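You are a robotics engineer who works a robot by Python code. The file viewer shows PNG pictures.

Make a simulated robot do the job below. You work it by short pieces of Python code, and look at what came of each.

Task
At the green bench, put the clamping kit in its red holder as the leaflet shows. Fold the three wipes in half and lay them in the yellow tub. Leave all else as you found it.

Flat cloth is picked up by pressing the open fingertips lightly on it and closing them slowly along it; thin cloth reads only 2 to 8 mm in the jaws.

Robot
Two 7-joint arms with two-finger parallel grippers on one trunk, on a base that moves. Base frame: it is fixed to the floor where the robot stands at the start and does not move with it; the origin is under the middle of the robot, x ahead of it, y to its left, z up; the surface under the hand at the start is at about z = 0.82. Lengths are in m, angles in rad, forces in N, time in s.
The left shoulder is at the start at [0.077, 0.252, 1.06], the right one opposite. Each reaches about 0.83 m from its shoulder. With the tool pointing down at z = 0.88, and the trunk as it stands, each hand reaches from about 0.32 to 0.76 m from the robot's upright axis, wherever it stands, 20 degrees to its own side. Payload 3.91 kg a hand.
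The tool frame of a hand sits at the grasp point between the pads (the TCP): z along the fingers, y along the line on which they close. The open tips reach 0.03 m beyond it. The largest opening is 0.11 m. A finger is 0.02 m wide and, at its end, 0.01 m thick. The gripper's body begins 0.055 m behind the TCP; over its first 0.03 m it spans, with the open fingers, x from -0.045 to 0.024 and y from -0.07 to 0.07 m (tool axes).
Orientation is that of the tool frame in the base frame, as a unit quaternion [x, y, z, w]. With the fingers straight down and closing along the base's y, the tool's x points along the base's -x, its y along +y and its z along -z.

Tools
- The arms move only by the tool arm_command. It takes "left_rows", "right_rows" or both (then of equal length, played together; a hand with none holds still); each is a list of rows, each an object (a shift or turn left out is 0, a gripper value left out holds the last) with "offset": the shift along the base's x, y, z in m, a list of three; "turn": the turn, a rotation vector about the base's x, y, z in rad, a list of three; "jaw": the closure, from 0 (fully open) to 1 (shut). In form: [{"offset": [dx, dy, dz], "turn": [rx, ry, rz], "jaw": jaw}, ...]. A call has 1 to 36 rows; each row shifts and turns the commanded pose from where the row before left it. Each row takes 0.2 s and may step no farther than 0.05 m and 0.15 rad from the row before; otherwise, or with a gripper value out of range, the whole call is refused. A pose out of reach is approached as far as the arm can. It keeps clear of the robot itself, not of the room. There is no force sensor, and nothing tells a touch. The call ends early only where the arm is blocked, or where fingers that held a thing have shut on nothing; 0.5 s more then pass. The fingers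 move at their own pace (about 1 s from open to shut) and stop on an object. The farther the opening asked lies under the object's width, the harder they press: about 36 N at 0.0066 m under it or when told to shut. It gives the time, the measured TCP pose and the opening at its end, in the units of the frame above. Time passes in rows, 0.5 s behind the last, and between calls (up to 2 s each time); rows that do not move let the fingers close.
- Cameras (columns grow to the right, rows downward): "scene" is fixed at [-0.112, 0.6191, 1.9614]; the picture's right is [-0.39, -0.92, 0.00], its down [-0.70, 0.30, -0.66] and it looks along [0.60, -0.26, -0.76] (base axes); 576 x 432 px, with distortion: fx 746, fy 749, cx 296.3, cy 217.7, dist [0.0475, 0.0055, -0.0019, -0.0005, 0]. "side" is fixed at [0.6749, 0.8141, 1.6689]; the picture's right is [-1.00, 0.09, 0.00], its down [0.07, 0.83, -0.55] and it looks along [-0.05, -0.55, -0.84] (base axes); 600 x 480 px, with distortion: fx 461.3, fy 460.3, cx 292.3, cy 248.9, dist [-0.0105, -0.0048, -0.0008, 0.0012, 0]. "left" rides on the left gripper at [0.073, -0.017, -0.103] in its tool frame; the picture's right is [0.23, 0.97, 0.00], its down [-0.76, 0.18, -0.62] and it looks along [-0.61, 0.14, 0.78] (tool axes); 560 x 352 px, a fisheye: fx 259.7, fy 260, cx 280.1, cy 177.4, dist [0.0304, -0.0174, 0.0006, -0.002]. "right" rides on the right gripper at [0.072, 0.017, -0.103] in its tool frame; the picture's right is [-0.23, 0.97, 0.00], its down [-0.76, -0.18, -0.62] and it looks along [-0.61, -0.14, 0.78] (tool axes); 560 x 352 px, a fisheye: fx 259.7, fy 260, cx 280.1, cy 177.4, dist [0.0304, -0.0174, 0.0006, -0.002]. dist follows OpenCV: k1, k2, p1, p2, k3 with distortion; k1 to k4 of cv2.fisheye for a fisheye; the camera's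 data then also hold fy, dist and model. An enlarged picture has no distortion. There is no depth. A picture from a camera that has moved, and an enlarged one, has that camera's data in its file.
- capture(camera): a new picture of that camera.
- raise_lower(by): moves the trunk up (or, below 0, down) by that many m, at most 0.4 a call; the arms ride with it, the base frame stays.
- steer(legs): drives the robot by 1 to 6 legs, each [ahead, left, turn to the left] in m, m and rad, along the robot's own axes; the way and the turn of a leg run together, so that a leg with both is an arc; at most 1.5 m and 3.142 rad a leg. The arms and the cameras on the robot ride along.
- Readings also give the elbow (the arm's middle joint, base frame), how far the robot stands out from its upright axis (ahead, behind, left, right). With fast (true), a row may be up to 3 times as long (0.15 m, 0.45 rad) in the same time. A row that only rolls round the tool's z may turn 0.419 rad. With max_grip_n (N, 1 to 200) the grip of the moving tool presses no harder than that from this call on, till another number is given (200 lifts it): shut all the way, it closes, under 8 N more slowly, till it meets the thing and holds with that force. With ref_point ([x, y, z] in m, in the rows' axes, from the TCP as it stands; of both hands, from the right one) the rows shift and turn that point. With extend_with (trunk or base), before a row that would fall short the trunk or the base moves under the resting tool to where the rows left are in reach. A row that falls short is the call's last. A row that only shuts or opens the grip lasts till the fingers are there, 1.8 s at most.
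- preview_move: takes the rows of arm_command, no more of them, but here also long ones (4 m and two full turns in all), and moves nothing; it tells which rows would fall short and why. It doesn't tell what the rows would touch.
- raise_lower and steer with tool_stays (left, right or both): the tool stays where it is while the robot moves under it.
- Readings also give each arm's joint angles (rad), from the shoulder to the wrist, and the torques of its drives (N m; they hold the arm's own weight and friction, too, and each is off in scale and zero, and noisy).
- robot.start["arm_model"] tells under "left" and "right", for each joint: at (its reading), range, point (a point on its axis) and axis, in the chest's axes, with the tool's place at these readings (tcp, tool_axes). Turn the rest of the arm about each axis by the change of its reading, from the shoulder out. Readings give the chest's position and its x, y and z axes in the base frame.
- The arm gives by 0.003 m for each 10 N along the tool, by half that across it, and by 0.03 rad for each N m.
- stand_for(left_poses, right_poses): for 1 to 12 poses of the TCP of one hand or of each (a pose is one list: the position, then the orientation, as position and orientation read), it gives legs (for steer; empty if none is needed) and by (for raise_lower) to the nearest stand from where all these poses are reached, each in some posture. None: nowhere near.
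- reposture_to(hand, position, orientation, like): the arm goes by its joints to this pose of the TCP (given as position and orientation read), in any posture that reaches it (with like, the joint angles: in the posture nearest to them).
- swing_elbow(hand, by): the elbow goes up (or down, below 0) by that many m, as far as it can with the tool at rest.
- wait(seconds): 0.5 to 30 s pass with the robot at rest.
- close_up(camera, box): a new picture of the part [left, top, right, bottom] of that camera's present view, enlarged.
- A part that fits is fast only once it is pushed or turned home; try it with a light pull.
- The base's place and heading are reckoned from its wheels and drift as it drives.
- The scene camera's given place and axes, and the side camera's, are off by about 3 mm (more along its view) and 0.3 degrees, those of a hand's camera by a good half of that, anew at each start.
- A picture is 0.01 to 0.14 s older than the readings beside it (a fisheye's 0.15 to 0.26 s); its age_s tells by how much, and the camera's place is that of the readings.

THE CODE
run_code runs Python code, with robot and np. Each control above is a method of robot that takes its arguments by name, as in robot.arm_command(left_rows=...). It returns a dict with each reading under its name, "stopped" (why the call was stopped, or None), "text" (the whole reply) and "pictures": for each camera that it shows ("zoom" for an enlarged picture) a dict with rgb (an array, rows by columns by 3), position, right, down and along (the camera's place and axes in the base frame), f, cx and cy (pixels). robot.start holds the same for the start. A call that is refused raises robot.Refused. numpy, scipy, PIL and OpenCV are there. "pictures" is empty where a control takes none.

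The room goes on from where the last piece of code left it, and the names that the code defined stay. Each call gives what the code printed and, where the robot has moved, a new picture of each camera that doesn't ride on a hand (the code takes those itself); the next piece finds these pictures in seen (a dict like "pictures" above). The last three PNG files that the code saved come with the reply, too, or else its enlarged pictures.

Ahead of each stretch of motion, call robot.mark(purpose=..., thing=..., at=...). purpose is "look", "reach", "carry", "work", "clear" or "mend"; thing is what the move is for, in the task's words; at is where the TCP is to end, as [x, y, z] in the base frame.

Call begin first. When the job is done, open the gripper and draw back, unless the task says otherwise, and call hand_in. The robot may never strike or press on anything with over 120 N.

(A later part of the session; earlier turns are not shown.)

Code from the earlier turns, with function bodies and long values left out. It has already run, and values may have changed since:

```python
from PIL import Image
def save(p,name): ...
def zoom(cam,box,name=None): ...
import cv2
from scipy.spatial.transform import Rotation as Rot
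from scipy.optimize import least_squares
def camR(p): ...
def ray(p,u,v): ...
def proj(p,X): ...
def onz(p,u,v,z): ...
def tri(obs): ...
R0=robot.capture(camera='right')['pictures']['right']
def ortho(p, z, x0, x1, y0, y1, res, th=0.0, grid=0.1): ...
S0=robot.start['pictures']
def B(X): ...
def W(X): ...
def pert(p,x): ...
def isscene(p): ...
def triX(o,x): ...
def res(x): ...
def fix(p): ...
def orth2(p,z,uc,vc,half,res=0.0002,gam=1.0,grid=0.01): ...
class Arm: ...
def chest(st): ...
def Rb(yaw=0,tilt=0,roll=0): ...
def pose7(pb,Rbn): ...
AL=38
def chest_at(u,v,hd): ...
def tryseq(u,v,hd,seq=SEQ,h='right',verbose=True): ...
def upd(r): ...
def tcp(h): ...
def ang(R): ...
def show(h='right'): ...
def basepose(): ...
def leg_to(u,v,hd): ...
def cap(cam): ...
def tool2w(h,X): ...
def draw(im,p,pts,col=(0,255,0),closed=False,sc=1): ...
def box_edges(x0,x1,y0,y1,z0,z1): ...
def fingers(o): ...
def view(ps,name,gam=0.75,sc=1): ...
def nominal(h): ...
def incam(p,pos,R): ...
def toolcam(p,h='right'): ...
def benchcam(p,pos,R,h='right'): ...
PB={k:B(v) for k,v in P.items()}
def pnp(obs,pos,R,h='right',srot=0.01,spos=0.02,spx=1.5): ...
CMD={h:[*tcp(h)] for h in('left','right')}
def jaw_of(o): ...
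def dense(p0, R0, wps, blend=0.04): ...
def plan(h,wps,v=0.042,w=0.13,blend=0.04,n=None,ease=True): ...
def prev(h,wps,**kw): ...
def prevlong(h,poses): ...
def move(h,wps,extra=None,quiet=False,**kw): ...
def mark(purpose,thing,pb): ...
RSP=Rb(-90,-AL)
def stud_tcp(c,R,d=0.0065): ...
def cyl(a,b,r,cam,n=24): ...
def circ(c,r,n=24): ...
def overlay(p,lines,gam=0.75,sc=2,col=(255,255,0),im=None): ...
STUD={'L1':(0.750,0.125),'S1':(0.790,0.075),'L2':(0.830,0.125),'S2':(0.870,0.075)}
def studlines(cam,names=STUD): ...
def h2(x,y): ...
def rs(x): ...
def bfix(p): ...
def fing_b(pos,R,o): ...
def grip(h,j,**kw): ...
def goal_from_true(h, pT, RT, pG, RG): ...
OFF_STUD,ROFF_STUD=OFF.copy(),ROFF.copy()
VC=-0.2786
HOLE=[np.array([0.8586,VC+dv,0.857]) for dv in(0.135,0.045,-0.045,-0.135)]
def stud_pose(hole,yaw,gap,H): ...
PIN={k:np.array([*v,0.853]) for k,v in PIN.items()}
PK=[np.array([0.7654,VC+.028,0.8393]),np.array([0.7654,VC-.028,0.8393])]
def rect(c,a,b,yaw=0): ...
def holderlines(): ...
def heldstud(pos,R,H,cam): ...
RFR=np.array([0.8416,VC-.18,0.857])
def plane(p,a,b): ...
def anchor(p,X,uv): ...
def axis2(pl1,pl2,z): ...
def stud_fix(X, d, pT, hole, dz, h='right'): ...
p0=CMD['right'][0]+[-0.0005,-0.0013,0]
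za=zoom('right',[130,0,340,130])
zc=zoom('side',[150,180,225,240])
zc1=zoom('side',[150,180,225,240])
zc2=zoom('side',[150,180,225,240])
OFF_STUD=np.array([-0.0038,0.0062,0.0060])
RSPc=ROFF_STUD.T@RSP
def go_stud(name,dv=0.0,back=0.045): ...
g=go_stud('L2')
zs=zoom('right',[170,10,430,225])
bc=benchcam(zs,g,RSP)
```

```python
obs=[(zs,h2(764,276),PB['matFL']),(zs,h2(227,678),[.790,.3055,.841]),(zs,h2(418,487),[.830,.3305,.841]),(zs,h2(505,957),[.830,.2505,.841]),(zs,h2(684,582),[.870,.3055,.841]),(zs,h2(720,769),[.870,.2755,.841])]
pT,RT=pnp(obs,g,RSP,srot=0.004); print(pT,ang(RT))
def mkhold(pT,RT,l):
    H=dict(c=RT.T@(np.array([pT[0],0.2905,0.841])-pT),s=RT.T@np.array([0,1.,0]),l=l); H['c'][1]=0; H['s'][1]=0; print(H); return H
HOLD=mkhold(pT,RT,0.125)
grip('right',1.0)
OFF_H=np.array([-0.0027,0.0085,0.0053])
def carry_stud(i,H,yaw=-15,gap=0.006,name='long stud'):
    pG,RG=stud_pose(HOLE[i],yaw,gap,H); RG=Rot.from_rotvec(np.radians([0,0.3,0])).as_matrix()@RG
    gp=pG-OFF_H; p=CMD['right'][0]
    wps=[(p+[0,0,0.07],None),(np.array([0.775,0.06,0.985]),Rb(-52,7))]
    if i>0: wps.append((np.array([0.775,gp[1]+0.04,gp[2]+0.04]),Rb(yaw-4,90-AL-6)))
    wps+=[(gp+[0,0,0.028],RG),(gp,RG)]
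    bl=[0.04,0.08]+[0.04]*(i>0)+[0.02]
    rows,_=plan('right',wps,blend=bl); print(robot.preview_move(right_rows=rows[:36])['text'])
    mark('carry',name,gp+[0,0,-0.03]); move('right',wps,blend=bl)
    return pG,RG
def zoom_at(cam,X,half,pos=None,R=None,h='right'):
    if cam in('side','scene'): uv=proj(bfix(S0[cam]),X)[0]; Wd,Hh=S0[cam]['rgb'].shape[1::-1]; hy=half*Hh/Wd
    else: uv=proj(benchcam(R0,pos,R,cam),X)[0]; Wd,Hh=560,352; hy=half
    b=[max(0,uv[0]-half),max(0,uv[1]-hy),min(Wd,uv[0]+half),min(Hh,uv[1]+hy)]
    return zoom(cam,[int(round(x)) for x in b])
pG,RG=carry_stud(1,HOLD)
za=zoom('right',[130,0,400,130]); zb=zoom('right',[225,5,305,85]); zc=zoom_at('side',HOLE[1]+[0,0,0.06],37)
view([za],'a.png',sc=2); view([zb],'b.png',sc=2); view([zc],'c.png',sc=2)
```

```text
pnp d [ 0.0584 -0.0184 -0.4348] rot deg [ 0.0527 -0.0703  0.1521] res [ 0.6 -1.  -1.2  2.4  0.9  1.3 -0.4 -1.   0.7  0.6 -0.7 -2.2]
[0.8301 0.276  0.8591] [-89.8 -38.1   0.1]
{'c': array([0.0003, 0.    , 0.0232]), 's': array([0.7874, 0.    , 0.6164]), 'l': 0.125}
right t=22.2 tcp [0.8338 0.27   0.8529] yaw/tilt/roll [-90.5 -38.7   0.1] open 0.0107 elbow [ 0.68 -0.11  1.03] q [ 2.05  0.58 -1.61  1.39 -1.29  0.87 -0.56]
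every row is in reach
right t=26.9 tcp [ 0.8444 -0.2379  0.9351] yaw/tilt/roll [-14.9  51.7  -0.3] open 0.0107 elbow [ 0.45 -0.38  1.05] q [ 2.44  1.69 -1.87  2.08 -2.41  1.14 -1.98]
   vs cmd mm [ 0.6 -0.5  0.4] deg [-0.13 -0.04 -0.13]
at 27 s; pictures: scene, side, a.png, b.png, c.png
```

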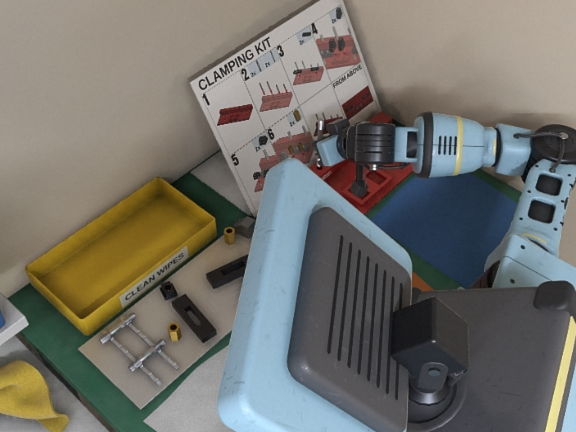

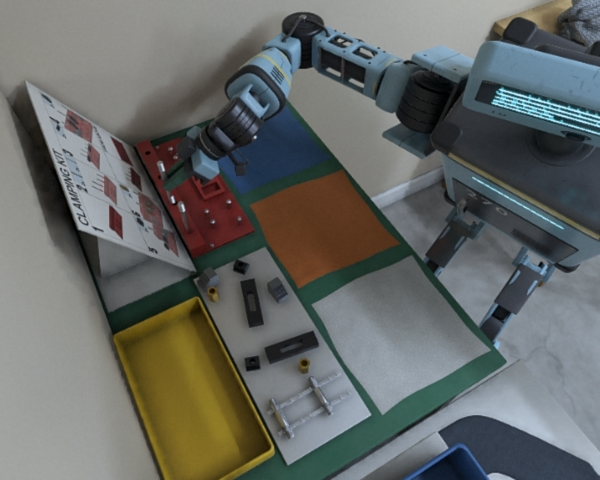

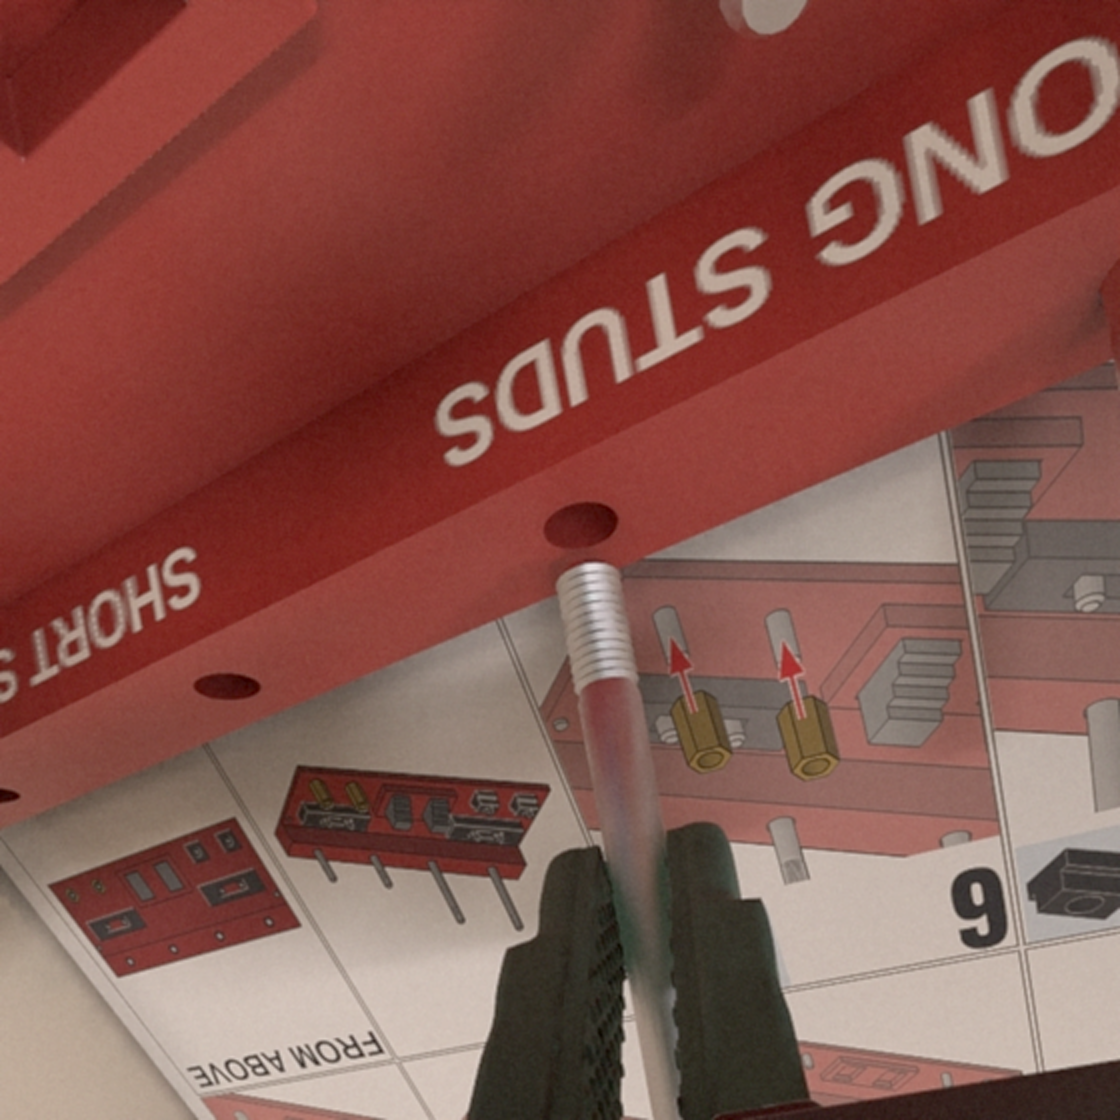

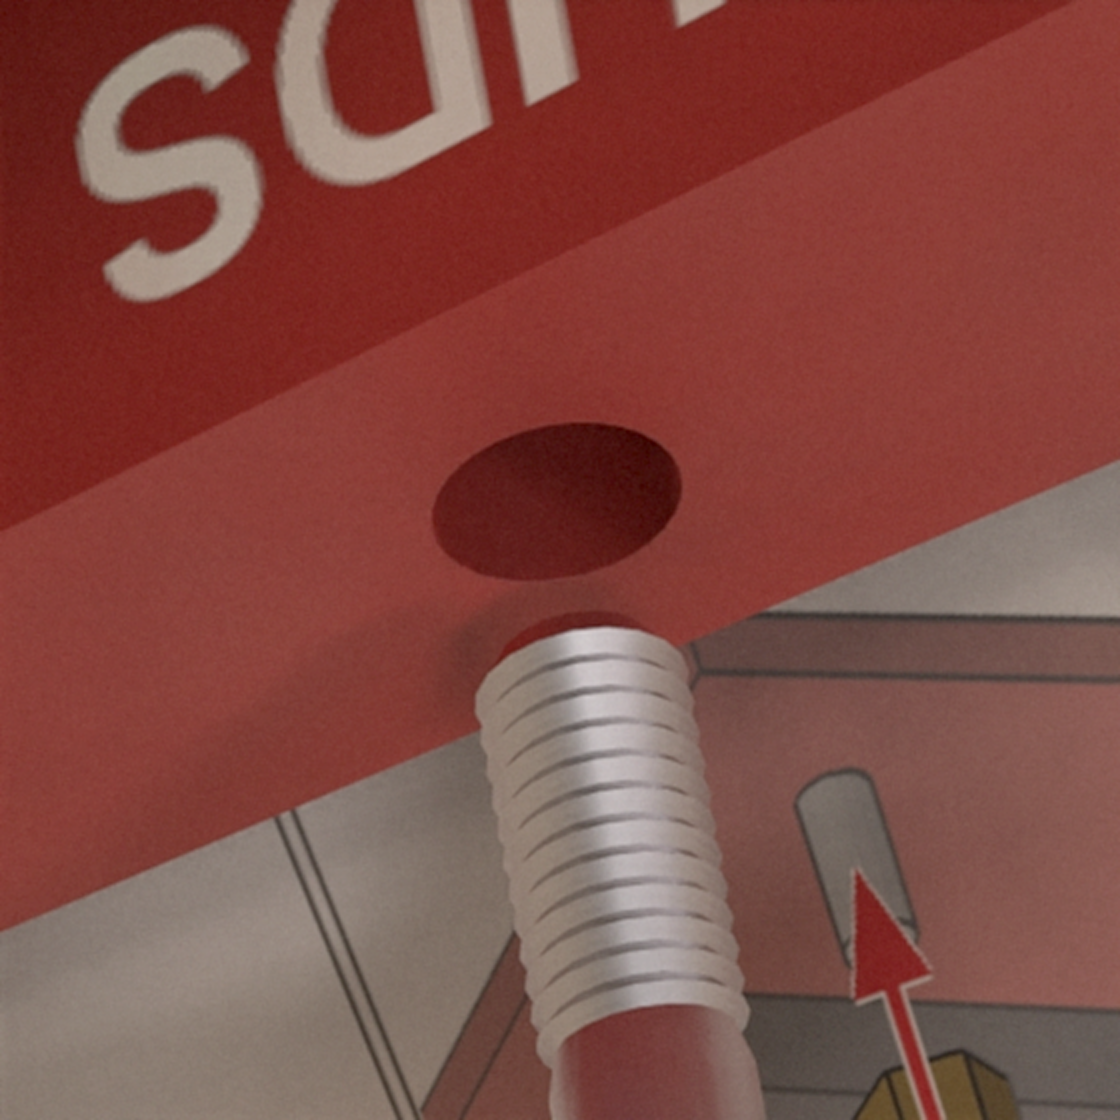

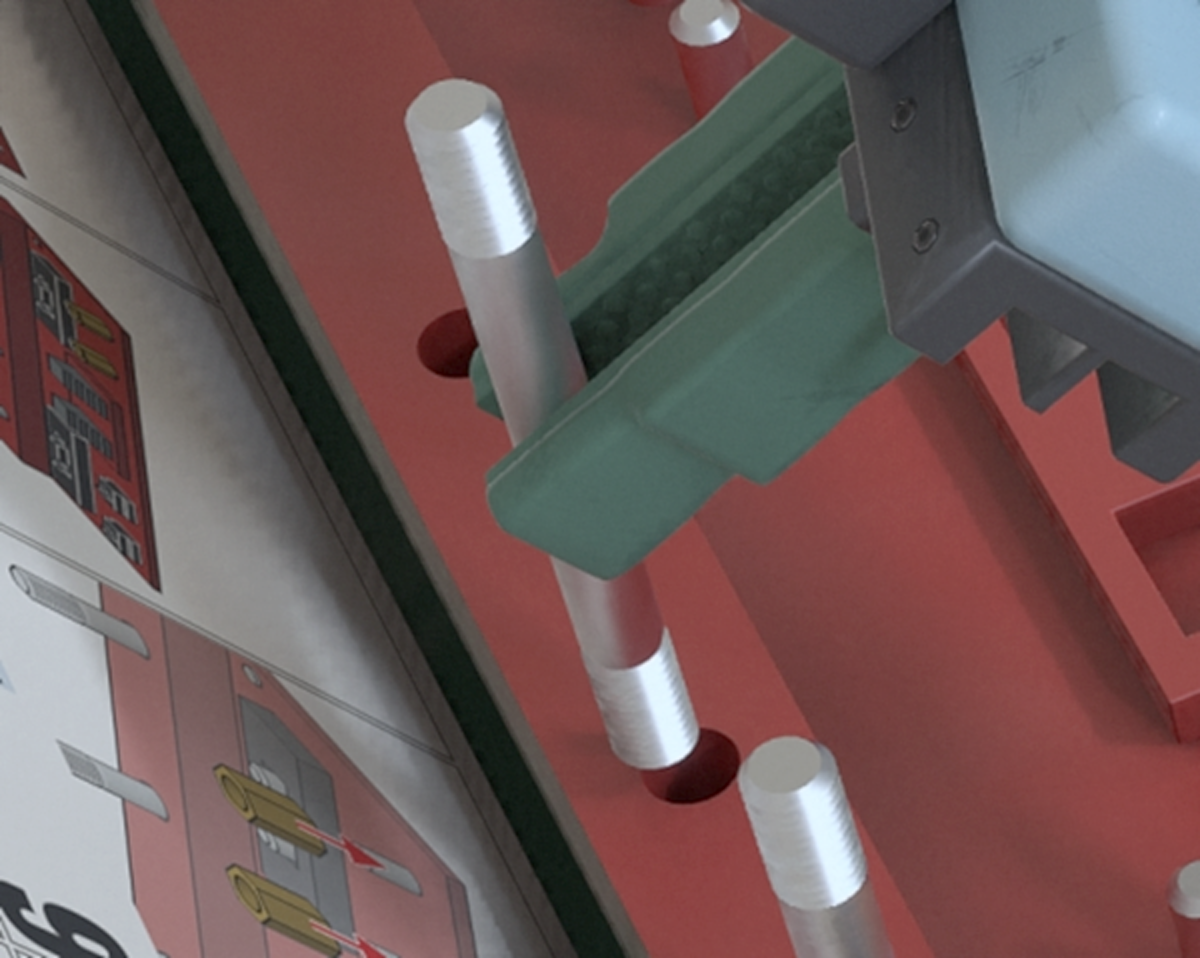

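```python
from scipy.ndimage import map_coordinates, gaussian_filter
def samples(lines,step=0.002):
    X=[];T=[]
    for l in lines:
        l=np.asarray(l,float)
        for a,b in zip(l[:-1],l[1:]):
            L=np.linalg.norm(b-a); n=max(1,int(L/step))
            for t in (np.arange(n)+.5)/n: X.append(a+(b-a)*t); T.append((b-a)/L)
    return np.array(X),np.array(T)
def find_edges(p,X,T,rad,thr=3.0):
    if '_sm' not in p: p['_sm']=gaussian_filter(255*(p['rgb']/255.)**0.7,(0.9,0.9,0))
    im=p['_sm']; H_,W_=im.shape[:2]
    zc=(X-p['position'])@np.array(p['along'])
    uv=proj(p,X); t=proj(p,X+T*1e-4)-uv; t/=np.linalg.norm(t,axis=1)[:,None]+1e-12; n=np.c_[-t[:,1],t[:,0]]
    ok=(zc>0.02)&(uv[:,0]>rad+2)&(uv[:,0]<W_-rad-3)&(uv[:,1]>rad+2)&(uv[:,1]<H_-rad-3)
    idx=np.where(ok)[0]
    if len(idx)==0: return idx,uv[idx],n[idx]
    s=np.arange(-rad-1,rad+1.01,0.5); prof=0
    for k in(-1.5,0,1.5):
        q=uv[idx,None]+s[None,:,None]*n[idx,None]+k*t[idx,None]
        prof=prof+np.stack([map_coordinates(im[...,c],[q[...,1],q[...,0]],order=1) for c in range(3)],-1)/3
    gr=np.linalg.norm(prof[:,2:]-prof[:,:-2],axis=-1); s2=s[1:-1]
    k=np.argmax(gr*np.exp(-0.5*(s2/(rad*0.9))**2),axis=1); good=(k>0)&(k<len(s2)-1); k=np.clip(k,1,len(s2)-2); ar=np.arange(len(k))
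    for _ in range(3):
        k=np.clip(k+np.argmax(np.c_[gr[ar,k-1],gr[ar,k],gr[ar,k+1]],axis=1)-1,1,len(s2)-2)
    g0,g1,g2=gr[ar,k-1],gr[ar,k],gr[ar,k+1]; good&=(g1>thr)
    off=s2[k]+0.5*np.clip(0.5*(g0-g2)/np.minimum(g0-2*g1+g2,-1e-6),-1,1)
    return idx[good],(uv[idx]+off[:,None]*n[idx])[good],n[idx][good]
def edgefit(pics,lines,pos,R,h='right',rads=(10,6,3,2),pts=(),srot=0.008,spos=0.01,step=0.002):
    X,T=samples(lines,step); x=np.zeros(6)
    for p in pics:
        if '_sm' not in p: p['_sm']=gaussian_filter(255*(p['rgb']/255.)**0.7,(0.9,0.9,0))
    def cams(x): 
        Rr=Rot.from_rotvec(x[3:]).as_matrix()@R; return [benchcam(p,pos+x[:3],Rr,h) for p in pics],Rr
    for rad in rads:
        E=[find_edges(c,X,T,rad) for c in cams(x)[0]]
        def f(x):
            cs,Rr=cams(x)
            r=[((proj(c,X[i])-q)*n).sum(1) for c,(i,q,n) in zip(cs,E) if len(i)]
            r+=[(proj(benchcam(p,pos+x[:3],Rr,h),Xp)[0]-uv)*2 for p,uv,Xp in pts]
            return np.r_[np.concatenate(r),x[:3]/spos,x[3:]/srot]
        s=least_squares(f,x,x_scale=.003,loss='cauchy',f_scale=max(0.6,rad/4)); x=s.x
    r=s.fun[:-6]; print('edgefit d',np.round(x[:3]*1000,2),'rot',np.round(np.degrees(x[3:]),2),'n',len(r),'inl',int((abs(r)<1).sum()),'med',round(float(np.median(abs(r))),2))
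    return pos+x[:3],cams(x)[1]
def hl_fit(holes=(0,1,2,3),pins=PIN,pk=(0,1)):
    return [circ(HOLE[i],0.0067) for i in holes]+[circ(PIN[k],0.003) for k in pins]+[rect(PK[i],0.040,0.0264) for i in pk]+[rect([0.8586,VC,0.857],0.034,0.36)]
zd=zoom('right',[50,0,200,130]); ze=zoom('right',[290,0,420,60])
pT,RT=pnp([(za,h2(227,686),HOLE[2]),(zb,h2(557,501),HOLE[1]),(za,h2(775,5),PIN['L2'])],tcp('right')[0]+OFF_H,tcp('right')[1],srot=0.004)
pT,RT=edgefit([za,zb,zd,ze],hl_fit(holes=(1,2,3)),pT,RT,rads=(6,3,2)); print(pT,ang(RT),'OFF',pT-CMD['right'][0])
def stud_meas(i,hand_a,hand_b,side_hole,side_top,side_bot,zc,pT,RT,H):
    o,d1=ray(benchcam(hand_a[0],pT,RT),*hand_a[1]); _,d2=ray(benchcam(hand_b[0],pT,RT),*hand_b[1]); n=np.cross(d1,d2); pl1=(o,n/np.linalg.norm(n))
    sc_=anchor(bfix(zc),*side_hole); pl2=plane(sc_,side_top,side_bot)
    X,d=axis2(pl1,pl2,0.86)
    tt=np.linalg.lstsq(np.c_[d,-d1],o-X,rcond=None)[0]; X=X+d*(tt[0]-0.0022)   # hand_a is the first full thread, 2.2 mm above the tip
    print('tip-hole mm',(X-HOLE[i])*1000,'lean deg',np.degrees(d[:2]))
    tipm=pT+RT@(H['c']+H['s']*H['l']/2); print('model tip',(tipm-HOLE[i])*1000,'lean',np.degrees(-(RT@H['s'])[:2]))
    return X,d
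X,d=stud_meas(1,(zb,h2(584,689)),(za,h2(634,840)),(HOLE[1],h2(690,765)),h2(454,106),h2(653,735),zc,pT,RT,HOLD)
Image.fromarray(np.hstack([overlay(benchcam(p,pT,RT),holderlines(),sc=1) for p in(za,zd)])).save('a.png')
```

```text
pnp d [-2.3219  0.5127  0.8537] rot deg [-0.1129 -0.1587  0.366 ] res [ 2.3 -1.   0.2  1.  -1.4 -1.3]
edgefit d [ 2.06 -1.01 -1.12] rot [0.15 0.21 0.13] n 842 inl 771 med 0.16
[ 0.8415 -0.2299  0.9401] [-14.4  51.7  -0.3] OFF [-0.0024  0.0075  0.0054]
anchor shift px [-1.068  -0.9149]
tip-hole mm [ 3.274  -1.712   6.0281] lean deg [-0.7058 -0.1009]
model tip [-0.061  -1.0089  6.0619] lean [0.3121 0.093 ]
at 27 s; pictures: a.png
```

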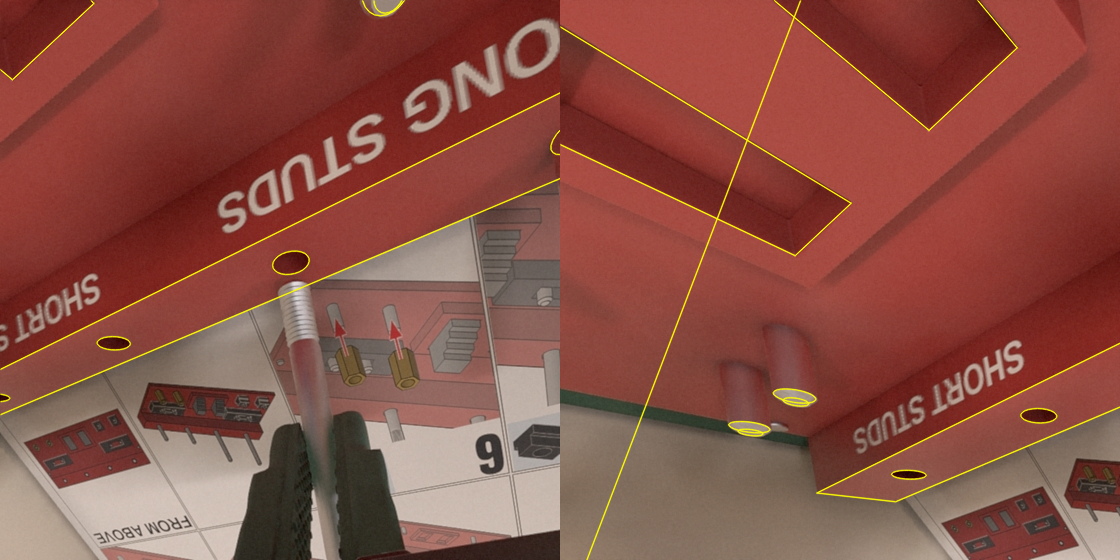

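```python
gp,gR=stud_fix(X,d,pT,HOLE[1],-0.004)
Xt=RT.T@(X-pT); dt=RT.T@d   # the stud in the tool frame
move('right',[(gp,gR)],v=0.012)
def refit(pics,lines,guess,**kw): return edgefit(pics,lines,*guess,**kw)
za=zoom('right',[130,0,400,130]); zb=zoom('right',[225,5,305,85]); zd=zoom('right',[50,0,200,130]); zc=zoom_at('side',HOLE[1]+[0,0,0.06],37)
pT2,RT2=edgefit([za,zb,zd],hl_fit(holes=(1,2,3)),CMD['right'][0]+[-0.0024,0.0075,0.0054],Rot.from_rotvec(np.cross(d/np.linalg.norm(d),[0,0,1.])).as_matrix()@RT,rads=(14,8,4,2))
print('tip-hole',(pT2+RT2@Xt-HOLE[1])*1000,'lean',np.degrees((RT2@dt)[:2]))
Image.fromarray(np.hstack([overlay(benchcam(zb,pT2,RT2),holderlines(),sc=1)[:479],overlay(zc,[],sc=1)[:479]])).save('a.png')
```

```text
right t=27.6 tcp [ 0.8416 -0.2359  0.9308] yaw/tilt/roll [-14.7  50.8  -0.6] open 0.0107 elbow [ 0.45 -0.38  1.05] q [ 2.43  1.69 -1.87  2.08 -2.4   1.14 -1.97]
   vs cmd mm [ 0.1 -0.3 -0.1] deg [ 0.02  0.17 -0.13]
edgefit d [ 0.97  0.37 -0.4 ] rot [ 0.26 -0.64  0.02] n 801 inl 716 med 0.17
tip-hole [1.8041 0.7289 1.7725] lean [-0.6402 -0.2638]
at 28 s; pictures: scene, side, a.png
```

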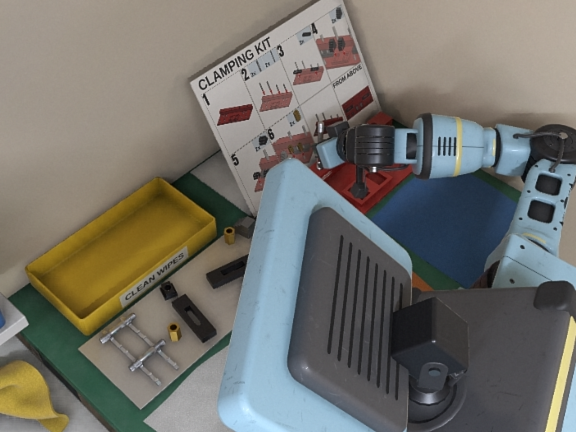

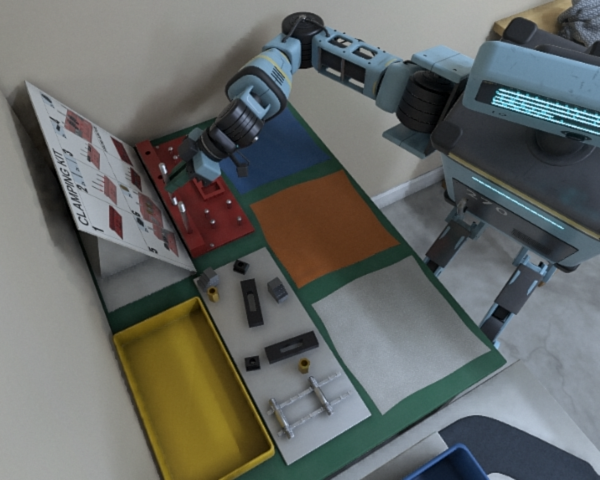

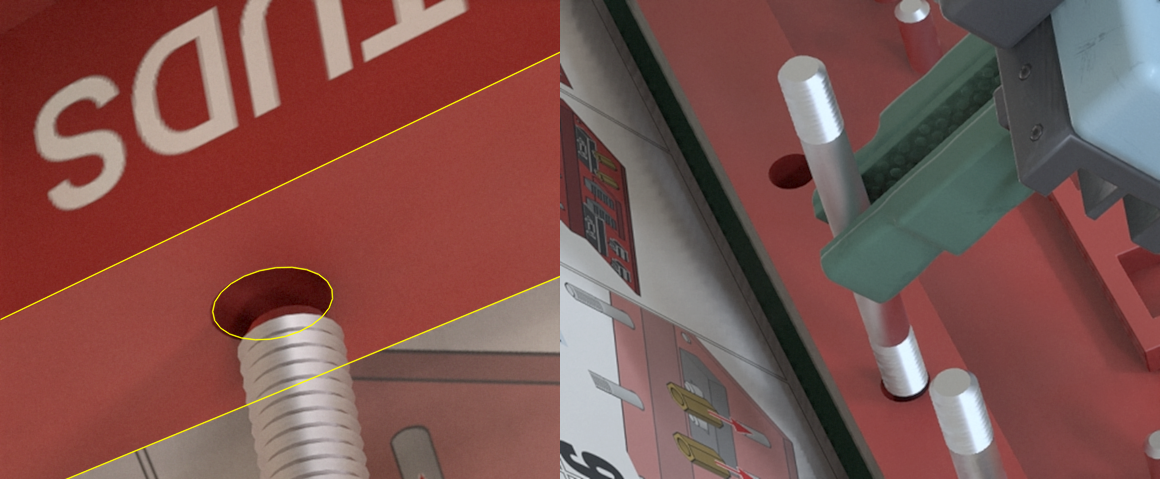

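```python
X,d=stud_meas(1,(zb,h2(584,689)),(za,h2(634,840)),(HOLE[1],h2(690,765)),(243,70),(347,381),zc,pT2,RT2,HOLD)
im=cv2.resize(zc['rgb'][320:430,290:420],None,fx=8,fy=8,interpolation=cv2.INTER_CUBIC); Image.fromarray(im).save('a.png')
```

```text
anchor shift px [-1.068  -0.9149]
tip-hole mm [-0.5027  1.6039  3.1006] lean deg [ 0.0526 -0.5301]
model tip [-1.5311  1.4305  1.8121] lean [ 0.3777 -0.0695]
at 28 s; pictures: a.png
```

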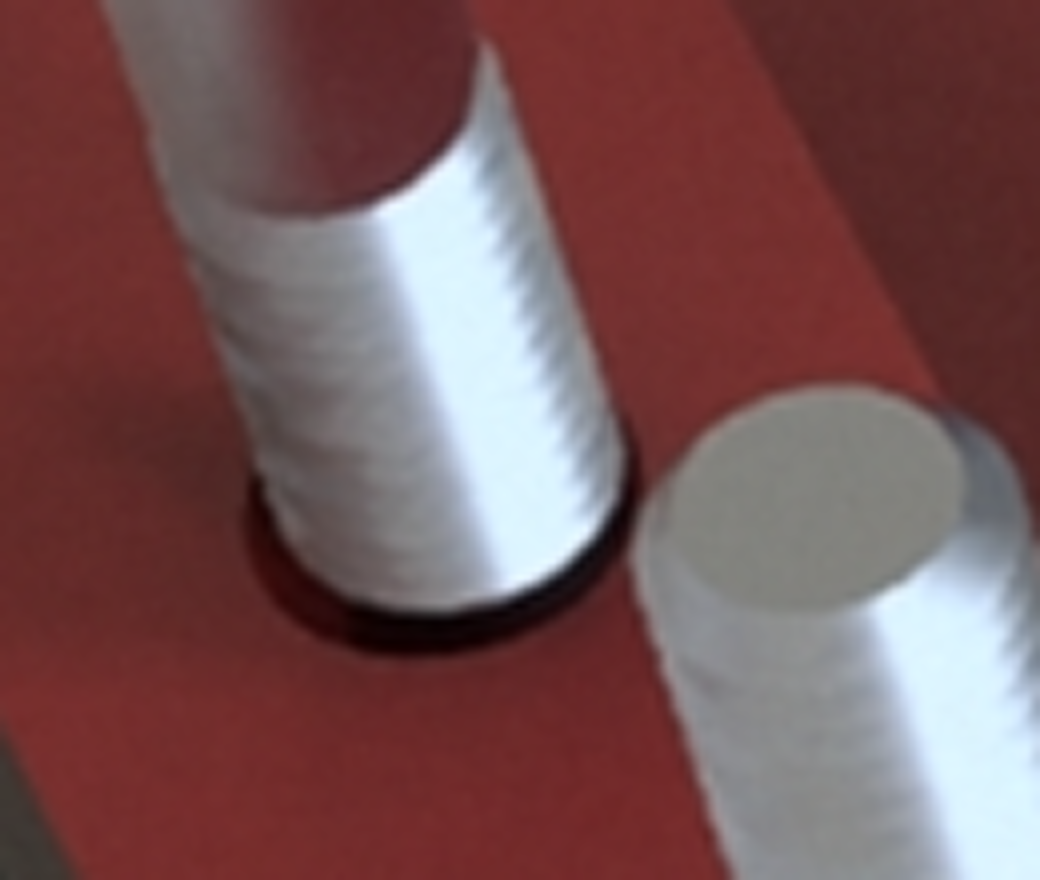

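```python
p0=CMD['right'][0]+[0.0003,-0.0013,0]
move('right',[(p0+[0,0,-0.001],None),(p0+[0,0,-0.029],None)],v=0.006,blend=0.0005)
za=zoom('right',[200,20,360,160]); zc1=zoom_at('side',HOLE[1]+[0,0,0.06],37)
Image.fromarray(np.hstack([overlay(za,[],sc=1)[:479],overlay(zc1,[],sc=1)[:479]])).save('a.png')
```

```text
right t=29.2 tcp [ 0.8425 -0.2371  0.9023] yaw/tilt/roll [-14.7  50.8  -0.6] open 0.0107 elbow [ 0.45 -0.38  1.05] q [ 2.38  1.69 -1.91  2.07 -2.47  1.08 -1.91]
   vs cmd mm [ 0.7 -0.3  0.4] deg [ 0.02  0.17 -0.13]
at 29 s; pictures: scene, side, a.png
```

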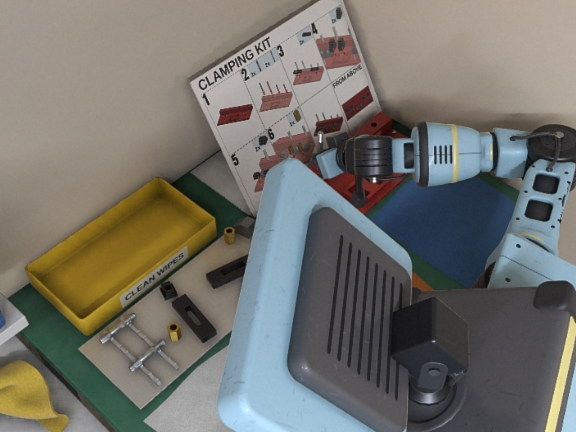

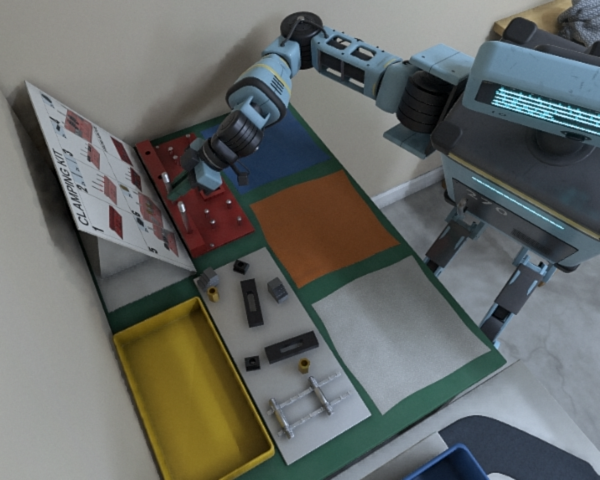

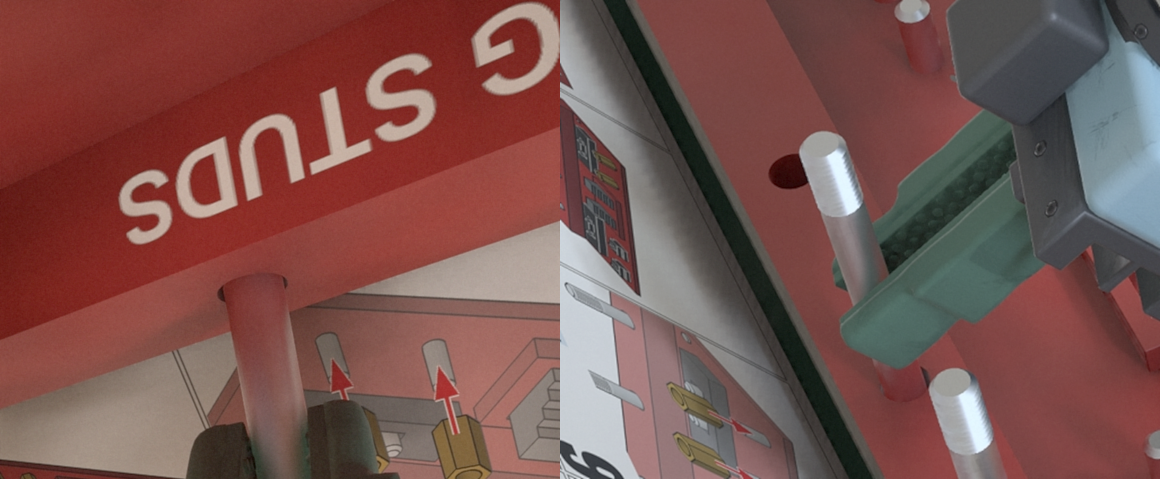

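```python
mark('clear','long stud',CMD['right'][0])
grip('right',jaw_of(0.030))
g=go_stud('S1',dv=-0.002)
zs=zoom('right',[170,10,430,225]); bc=benchcam(zs,g,RSP)
Image.fromarray(overlay(bc,studlines(bc['position'],['S1','S2']))).save('a.png')
```

```text
right t=29.8 tcp [ 0.8424 -0.237   0.9023] yaw/tilt/roll [-14.7  50.8  -0.6] open 0.0296 elbow [ 0.45 -0.38  1.05] q [ 2.38  1.69 -1.91  2.07 -2.47  1.08 -1.91]
every row is in reach
right t=34.4 tcp [0.7945 0.2677 0.8535] yaw/tilt/roll [-90.3 -38.5   0.3] open 0.0296 elbow [ 0.67 -0.13  1.03] q [ 2.04  0.64 -1.61  1.58 -1.41  0.84 -0.39]
   vs cmd mm [ 0.7 -0.1 -0. ] deg [-0.08  0.18  0.13]
at 34 s; pictures: scene, side, a.png
```

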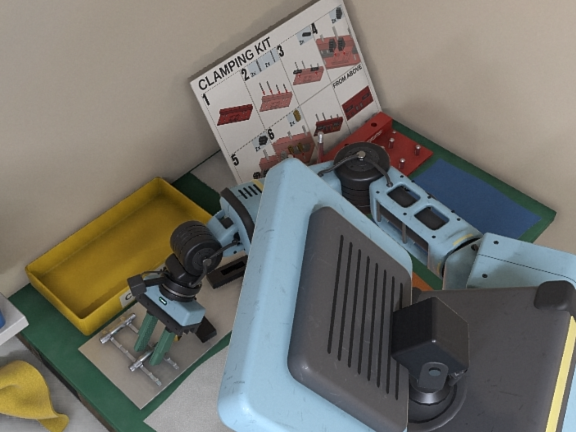

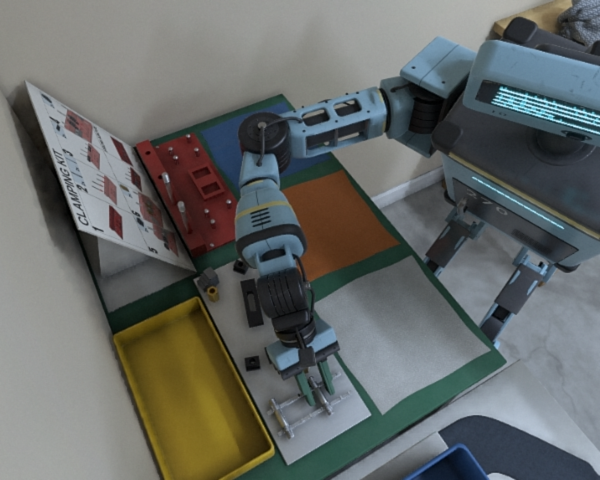

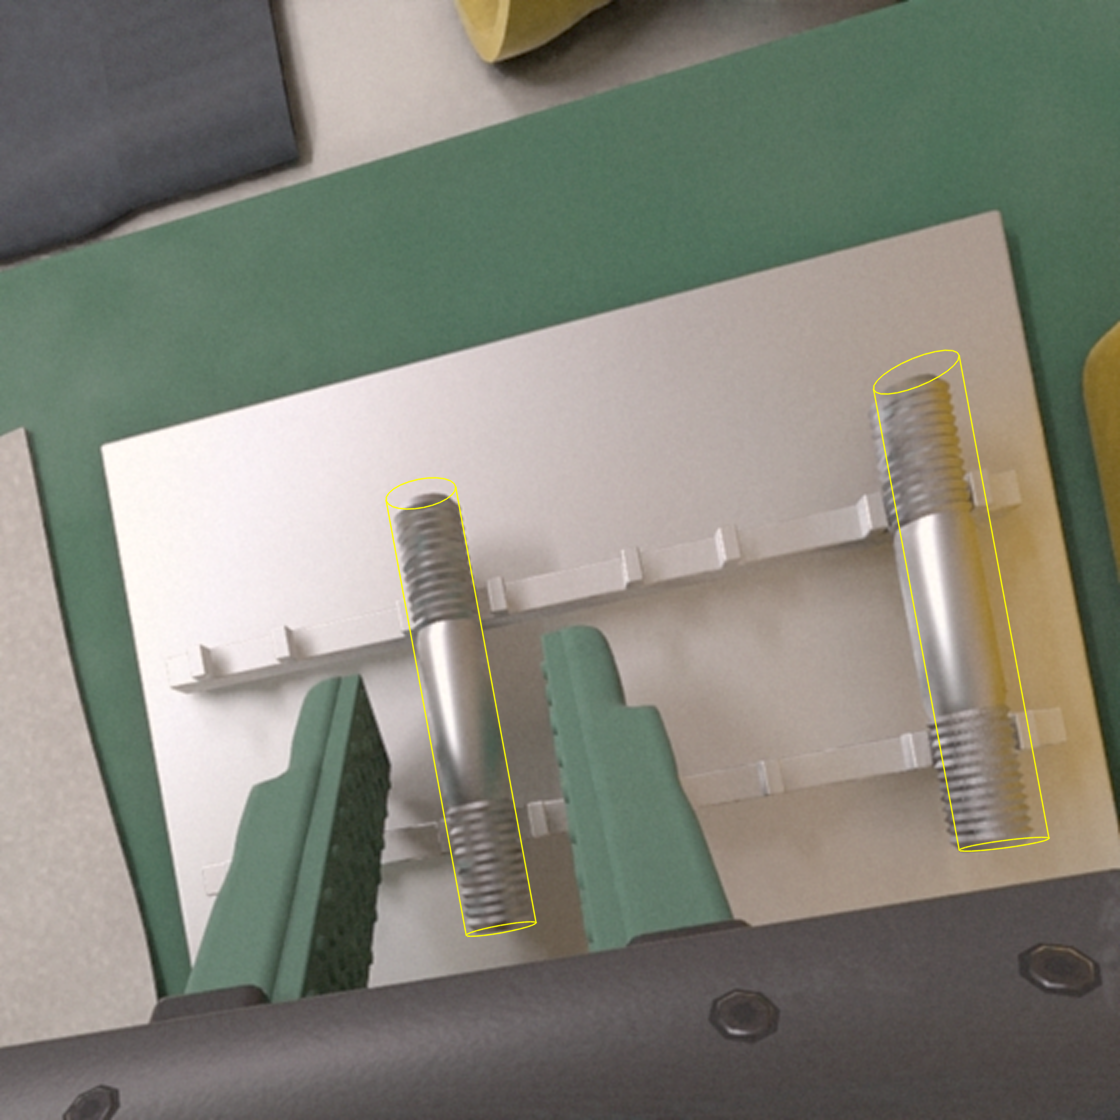

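```python
obs=[(zs,h2(101,446),PB['matNL']),(zs,h2(998,211),PB['matFL']),(zs,h2(446,625),[.790,.3055,.841]),(zs,h2(479,804),[.790,.2755,.841]),(zs,h2(935,520),[.870,.3055,.841]),(zs,h2(972,712),[.870,.2755,.841])]
pT,RT=pnp(obs,g,RSP,srot=0.004); print(pT,ang(RT))
HOLD=mkhold(pT,RT,0.075)
grip('right',1.0)
OFF_H=np.array([-0.0012,0.0085,0.0053])
pG,RG=carry_stud(2,HOLD,name='short stud',gap=0.005)
za=zoom('right',[130,0,400,170]); zb=zoom('right',[230,45,320,135]); zd=zoom('right',[50,20,200,170]); zc=zoom_at('side',HOLE[2]+[0,0,0.035],37)
view([za],'a.png',sc=2); view([zb],'b.png',sc=2); view([zc],'c.png',sc=2)
```

```text
pnp d [0.0167 0.5789 2.1581] rot deg [0.0432 0.0884 0.0651] res [-1.  -0.7 -0.3  0.   0.6  2.5 -0.2 -1.2  1.   1.2 -0.3 -1.9]
[0.79   0.2746 0.8617] [-90.  -38.   -0.1]
{'c': array([-0.0002,  0.    ,  0.0261]), 's': array([0.7875, 0.    , 0.6163]), 'l': 0.075}
right t=34.9 tcp [0.794  0.2671 0.8537] yaw/tilt/roll [-90.3 -38.5   0.3] open 0.0107 elbow [ 0.67 -0.13  1.03] q [ 2.04  0.64 -1.61  1.58 -1.41  0.84 -0.39]
every row is in reach
right t=39.9 tcp [ 0.8396 -0.3271  0.9102] yaw/tilt/roll [-15.1  51.8  -0.1] open 0.0104 elbow [ 0.4  -0.39  1.03] q [ 2.49  1.85 -1.94  1.93 -2.35  0.93 -2.22]
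   vs cmd mm [-0.2 -0.3  0.1] deg [-0.02 -0.17 -0.19]
at 40 s; pictures: scene, side, a.png, b.png, c.png
```

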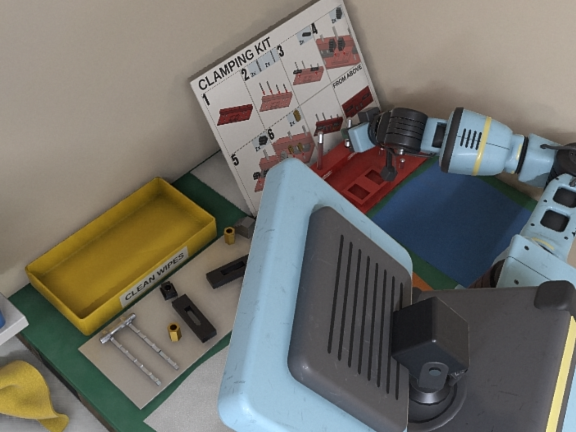

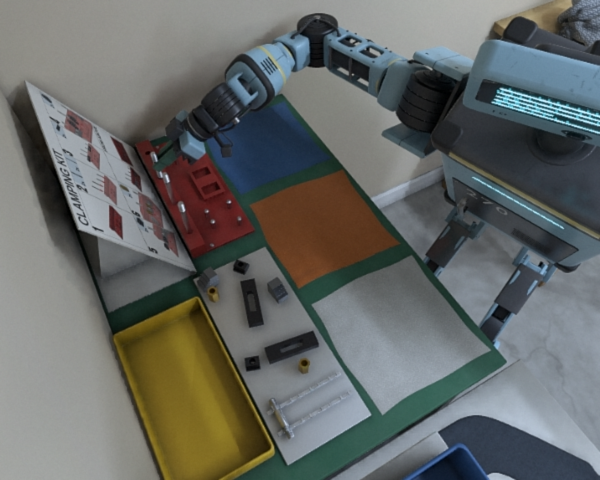

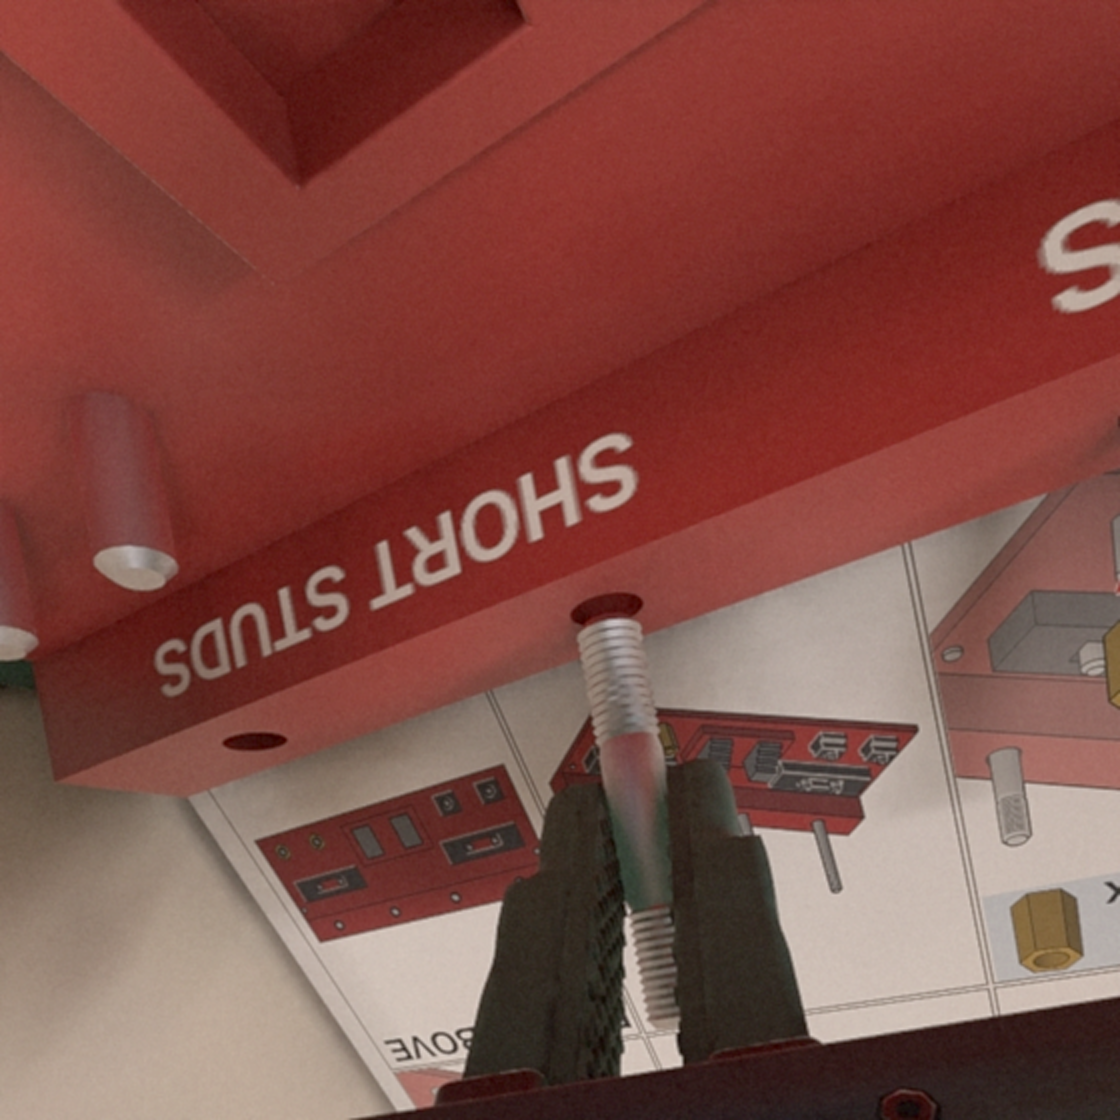

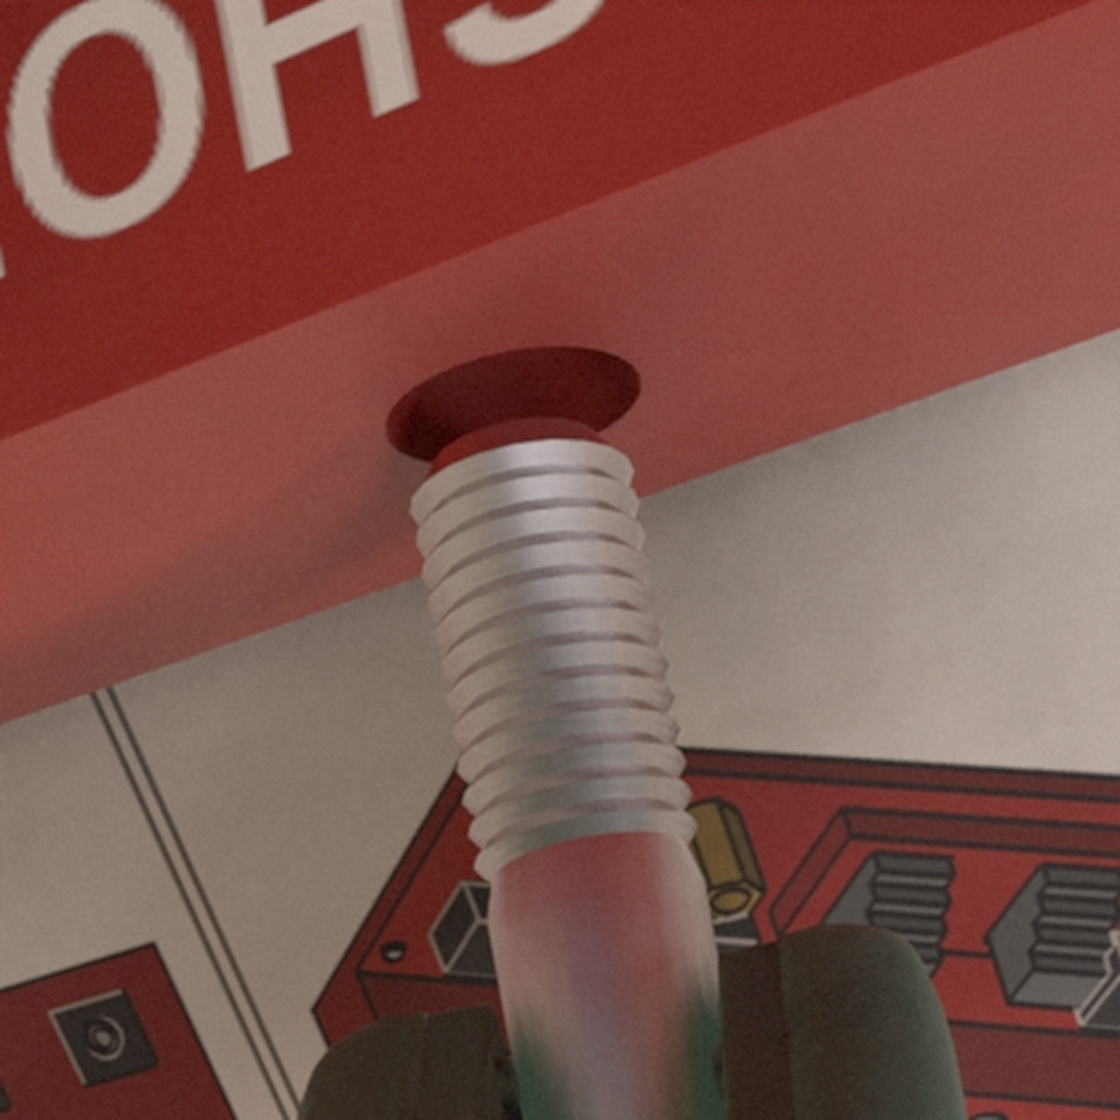

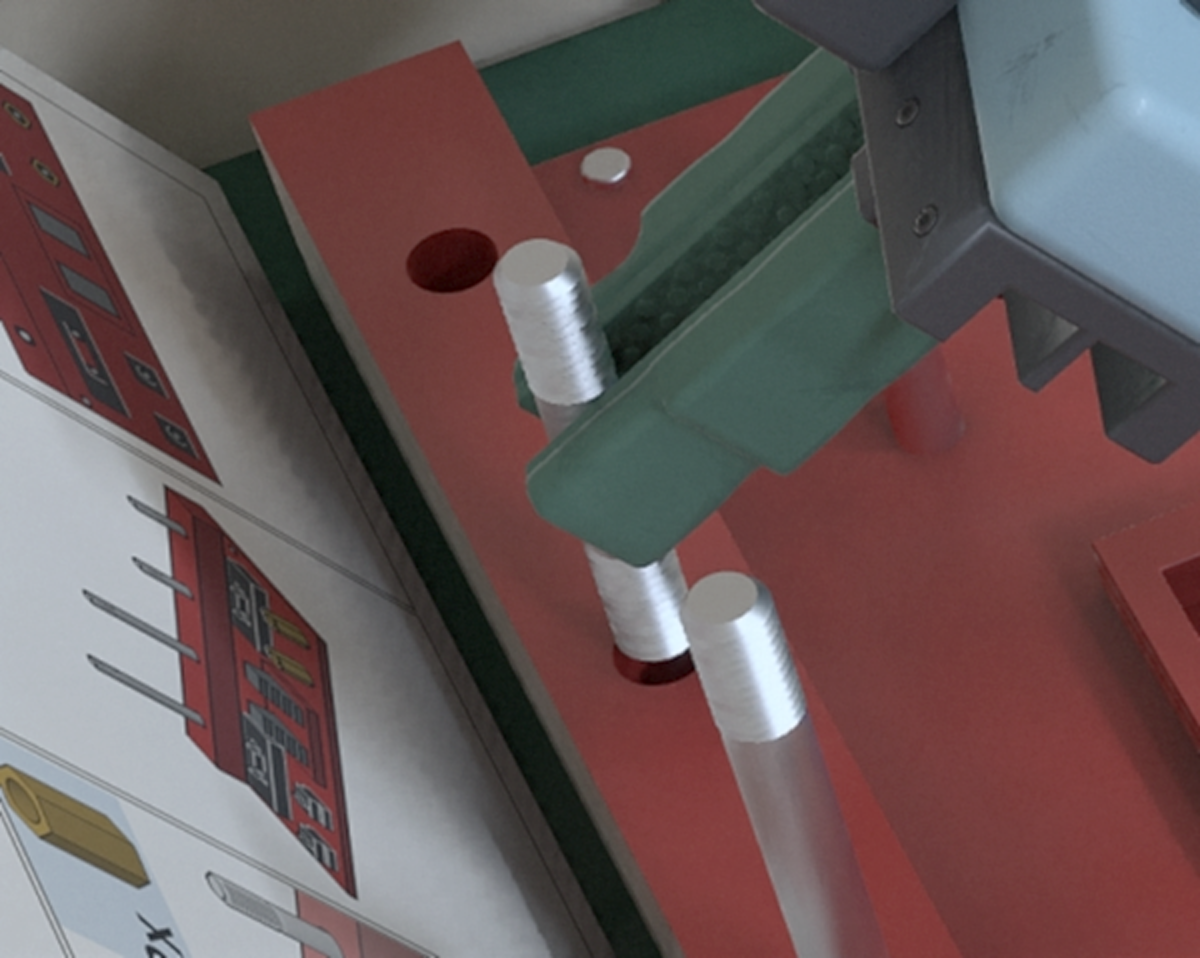

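```python
pT,RT=pnp([(za,h2(254,741),HOLE[3]),(zb,h2(513,404),HOLE[2]),(za,h2(141,578),PIN['R1']),(za,h2(301,185),PK[1]+[.02,-.0132,0]),(za,h2(526,23),PK[1]+[.02,.0132,0]),(za,h2(56,779),RFR)],tcp('right')[0]+OFF_H,tcp('right')[1],srot=0.004)
pT,RT=edgefit([za,zb,zd],hl_fit(holes=(2,3)),pT,RT,rads=(5,3,2)); print(pT,ang(RT),'OFF',pT-CMD['right'][0])
print('hole px',proj(benchcam(zb,pT,RT),HOLE[2])*2+.5)
X,d=stud_meas(2,(zb,h2(523,490)),(zb,h2(605,925)),(HOLE[3],h2(452,260)),h2(538,262),h2(632,552),zc,pT,RT,HOLD)
sc_=anchor(bfix(zc),HOLE[3],h2(452,260))
im=overlay(sc_,holderlines()[:4]+cyl(X+d*0.002,X+d*0.073,0.006,sc_['position']),sc=3); Image.fromarray(im[250:1150,550:1250]).save('a.png')
```

```text
pnp d [ 0.0497 -0.1844 -1.0072] rot deg [0.0166 0.0551 0.2492] res [ 1.1 -0.4  1.2 -0.3 -1.1 -1.4 -0.8  1.  -0.8  0.4 -0.5  0.5]
edgefit d [ 0.12 -0.2  -0.37] rot [ 0.08 -0.26  0.06] n 615 inl 549 med 0.26
[ 0.8386 -0.319   0.9141] [-15.   52.    0.2] OFF [-0.0012  0.0078  0.004 ]
hole px [[514.8777 405.8682]]
anchor shift px [ 0.3143 -0.2668]
tip-hole mm [-0.4736 -0.2423  2.3972] lean deg [-0.7255  0.425 ]
model tip [ 0.041  -0.6105  3.7518] lean [-0.0782 -0.0783]
anchor shift px [ 0.3143 -0.2668]
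at 40 s; pictures: a.png
```

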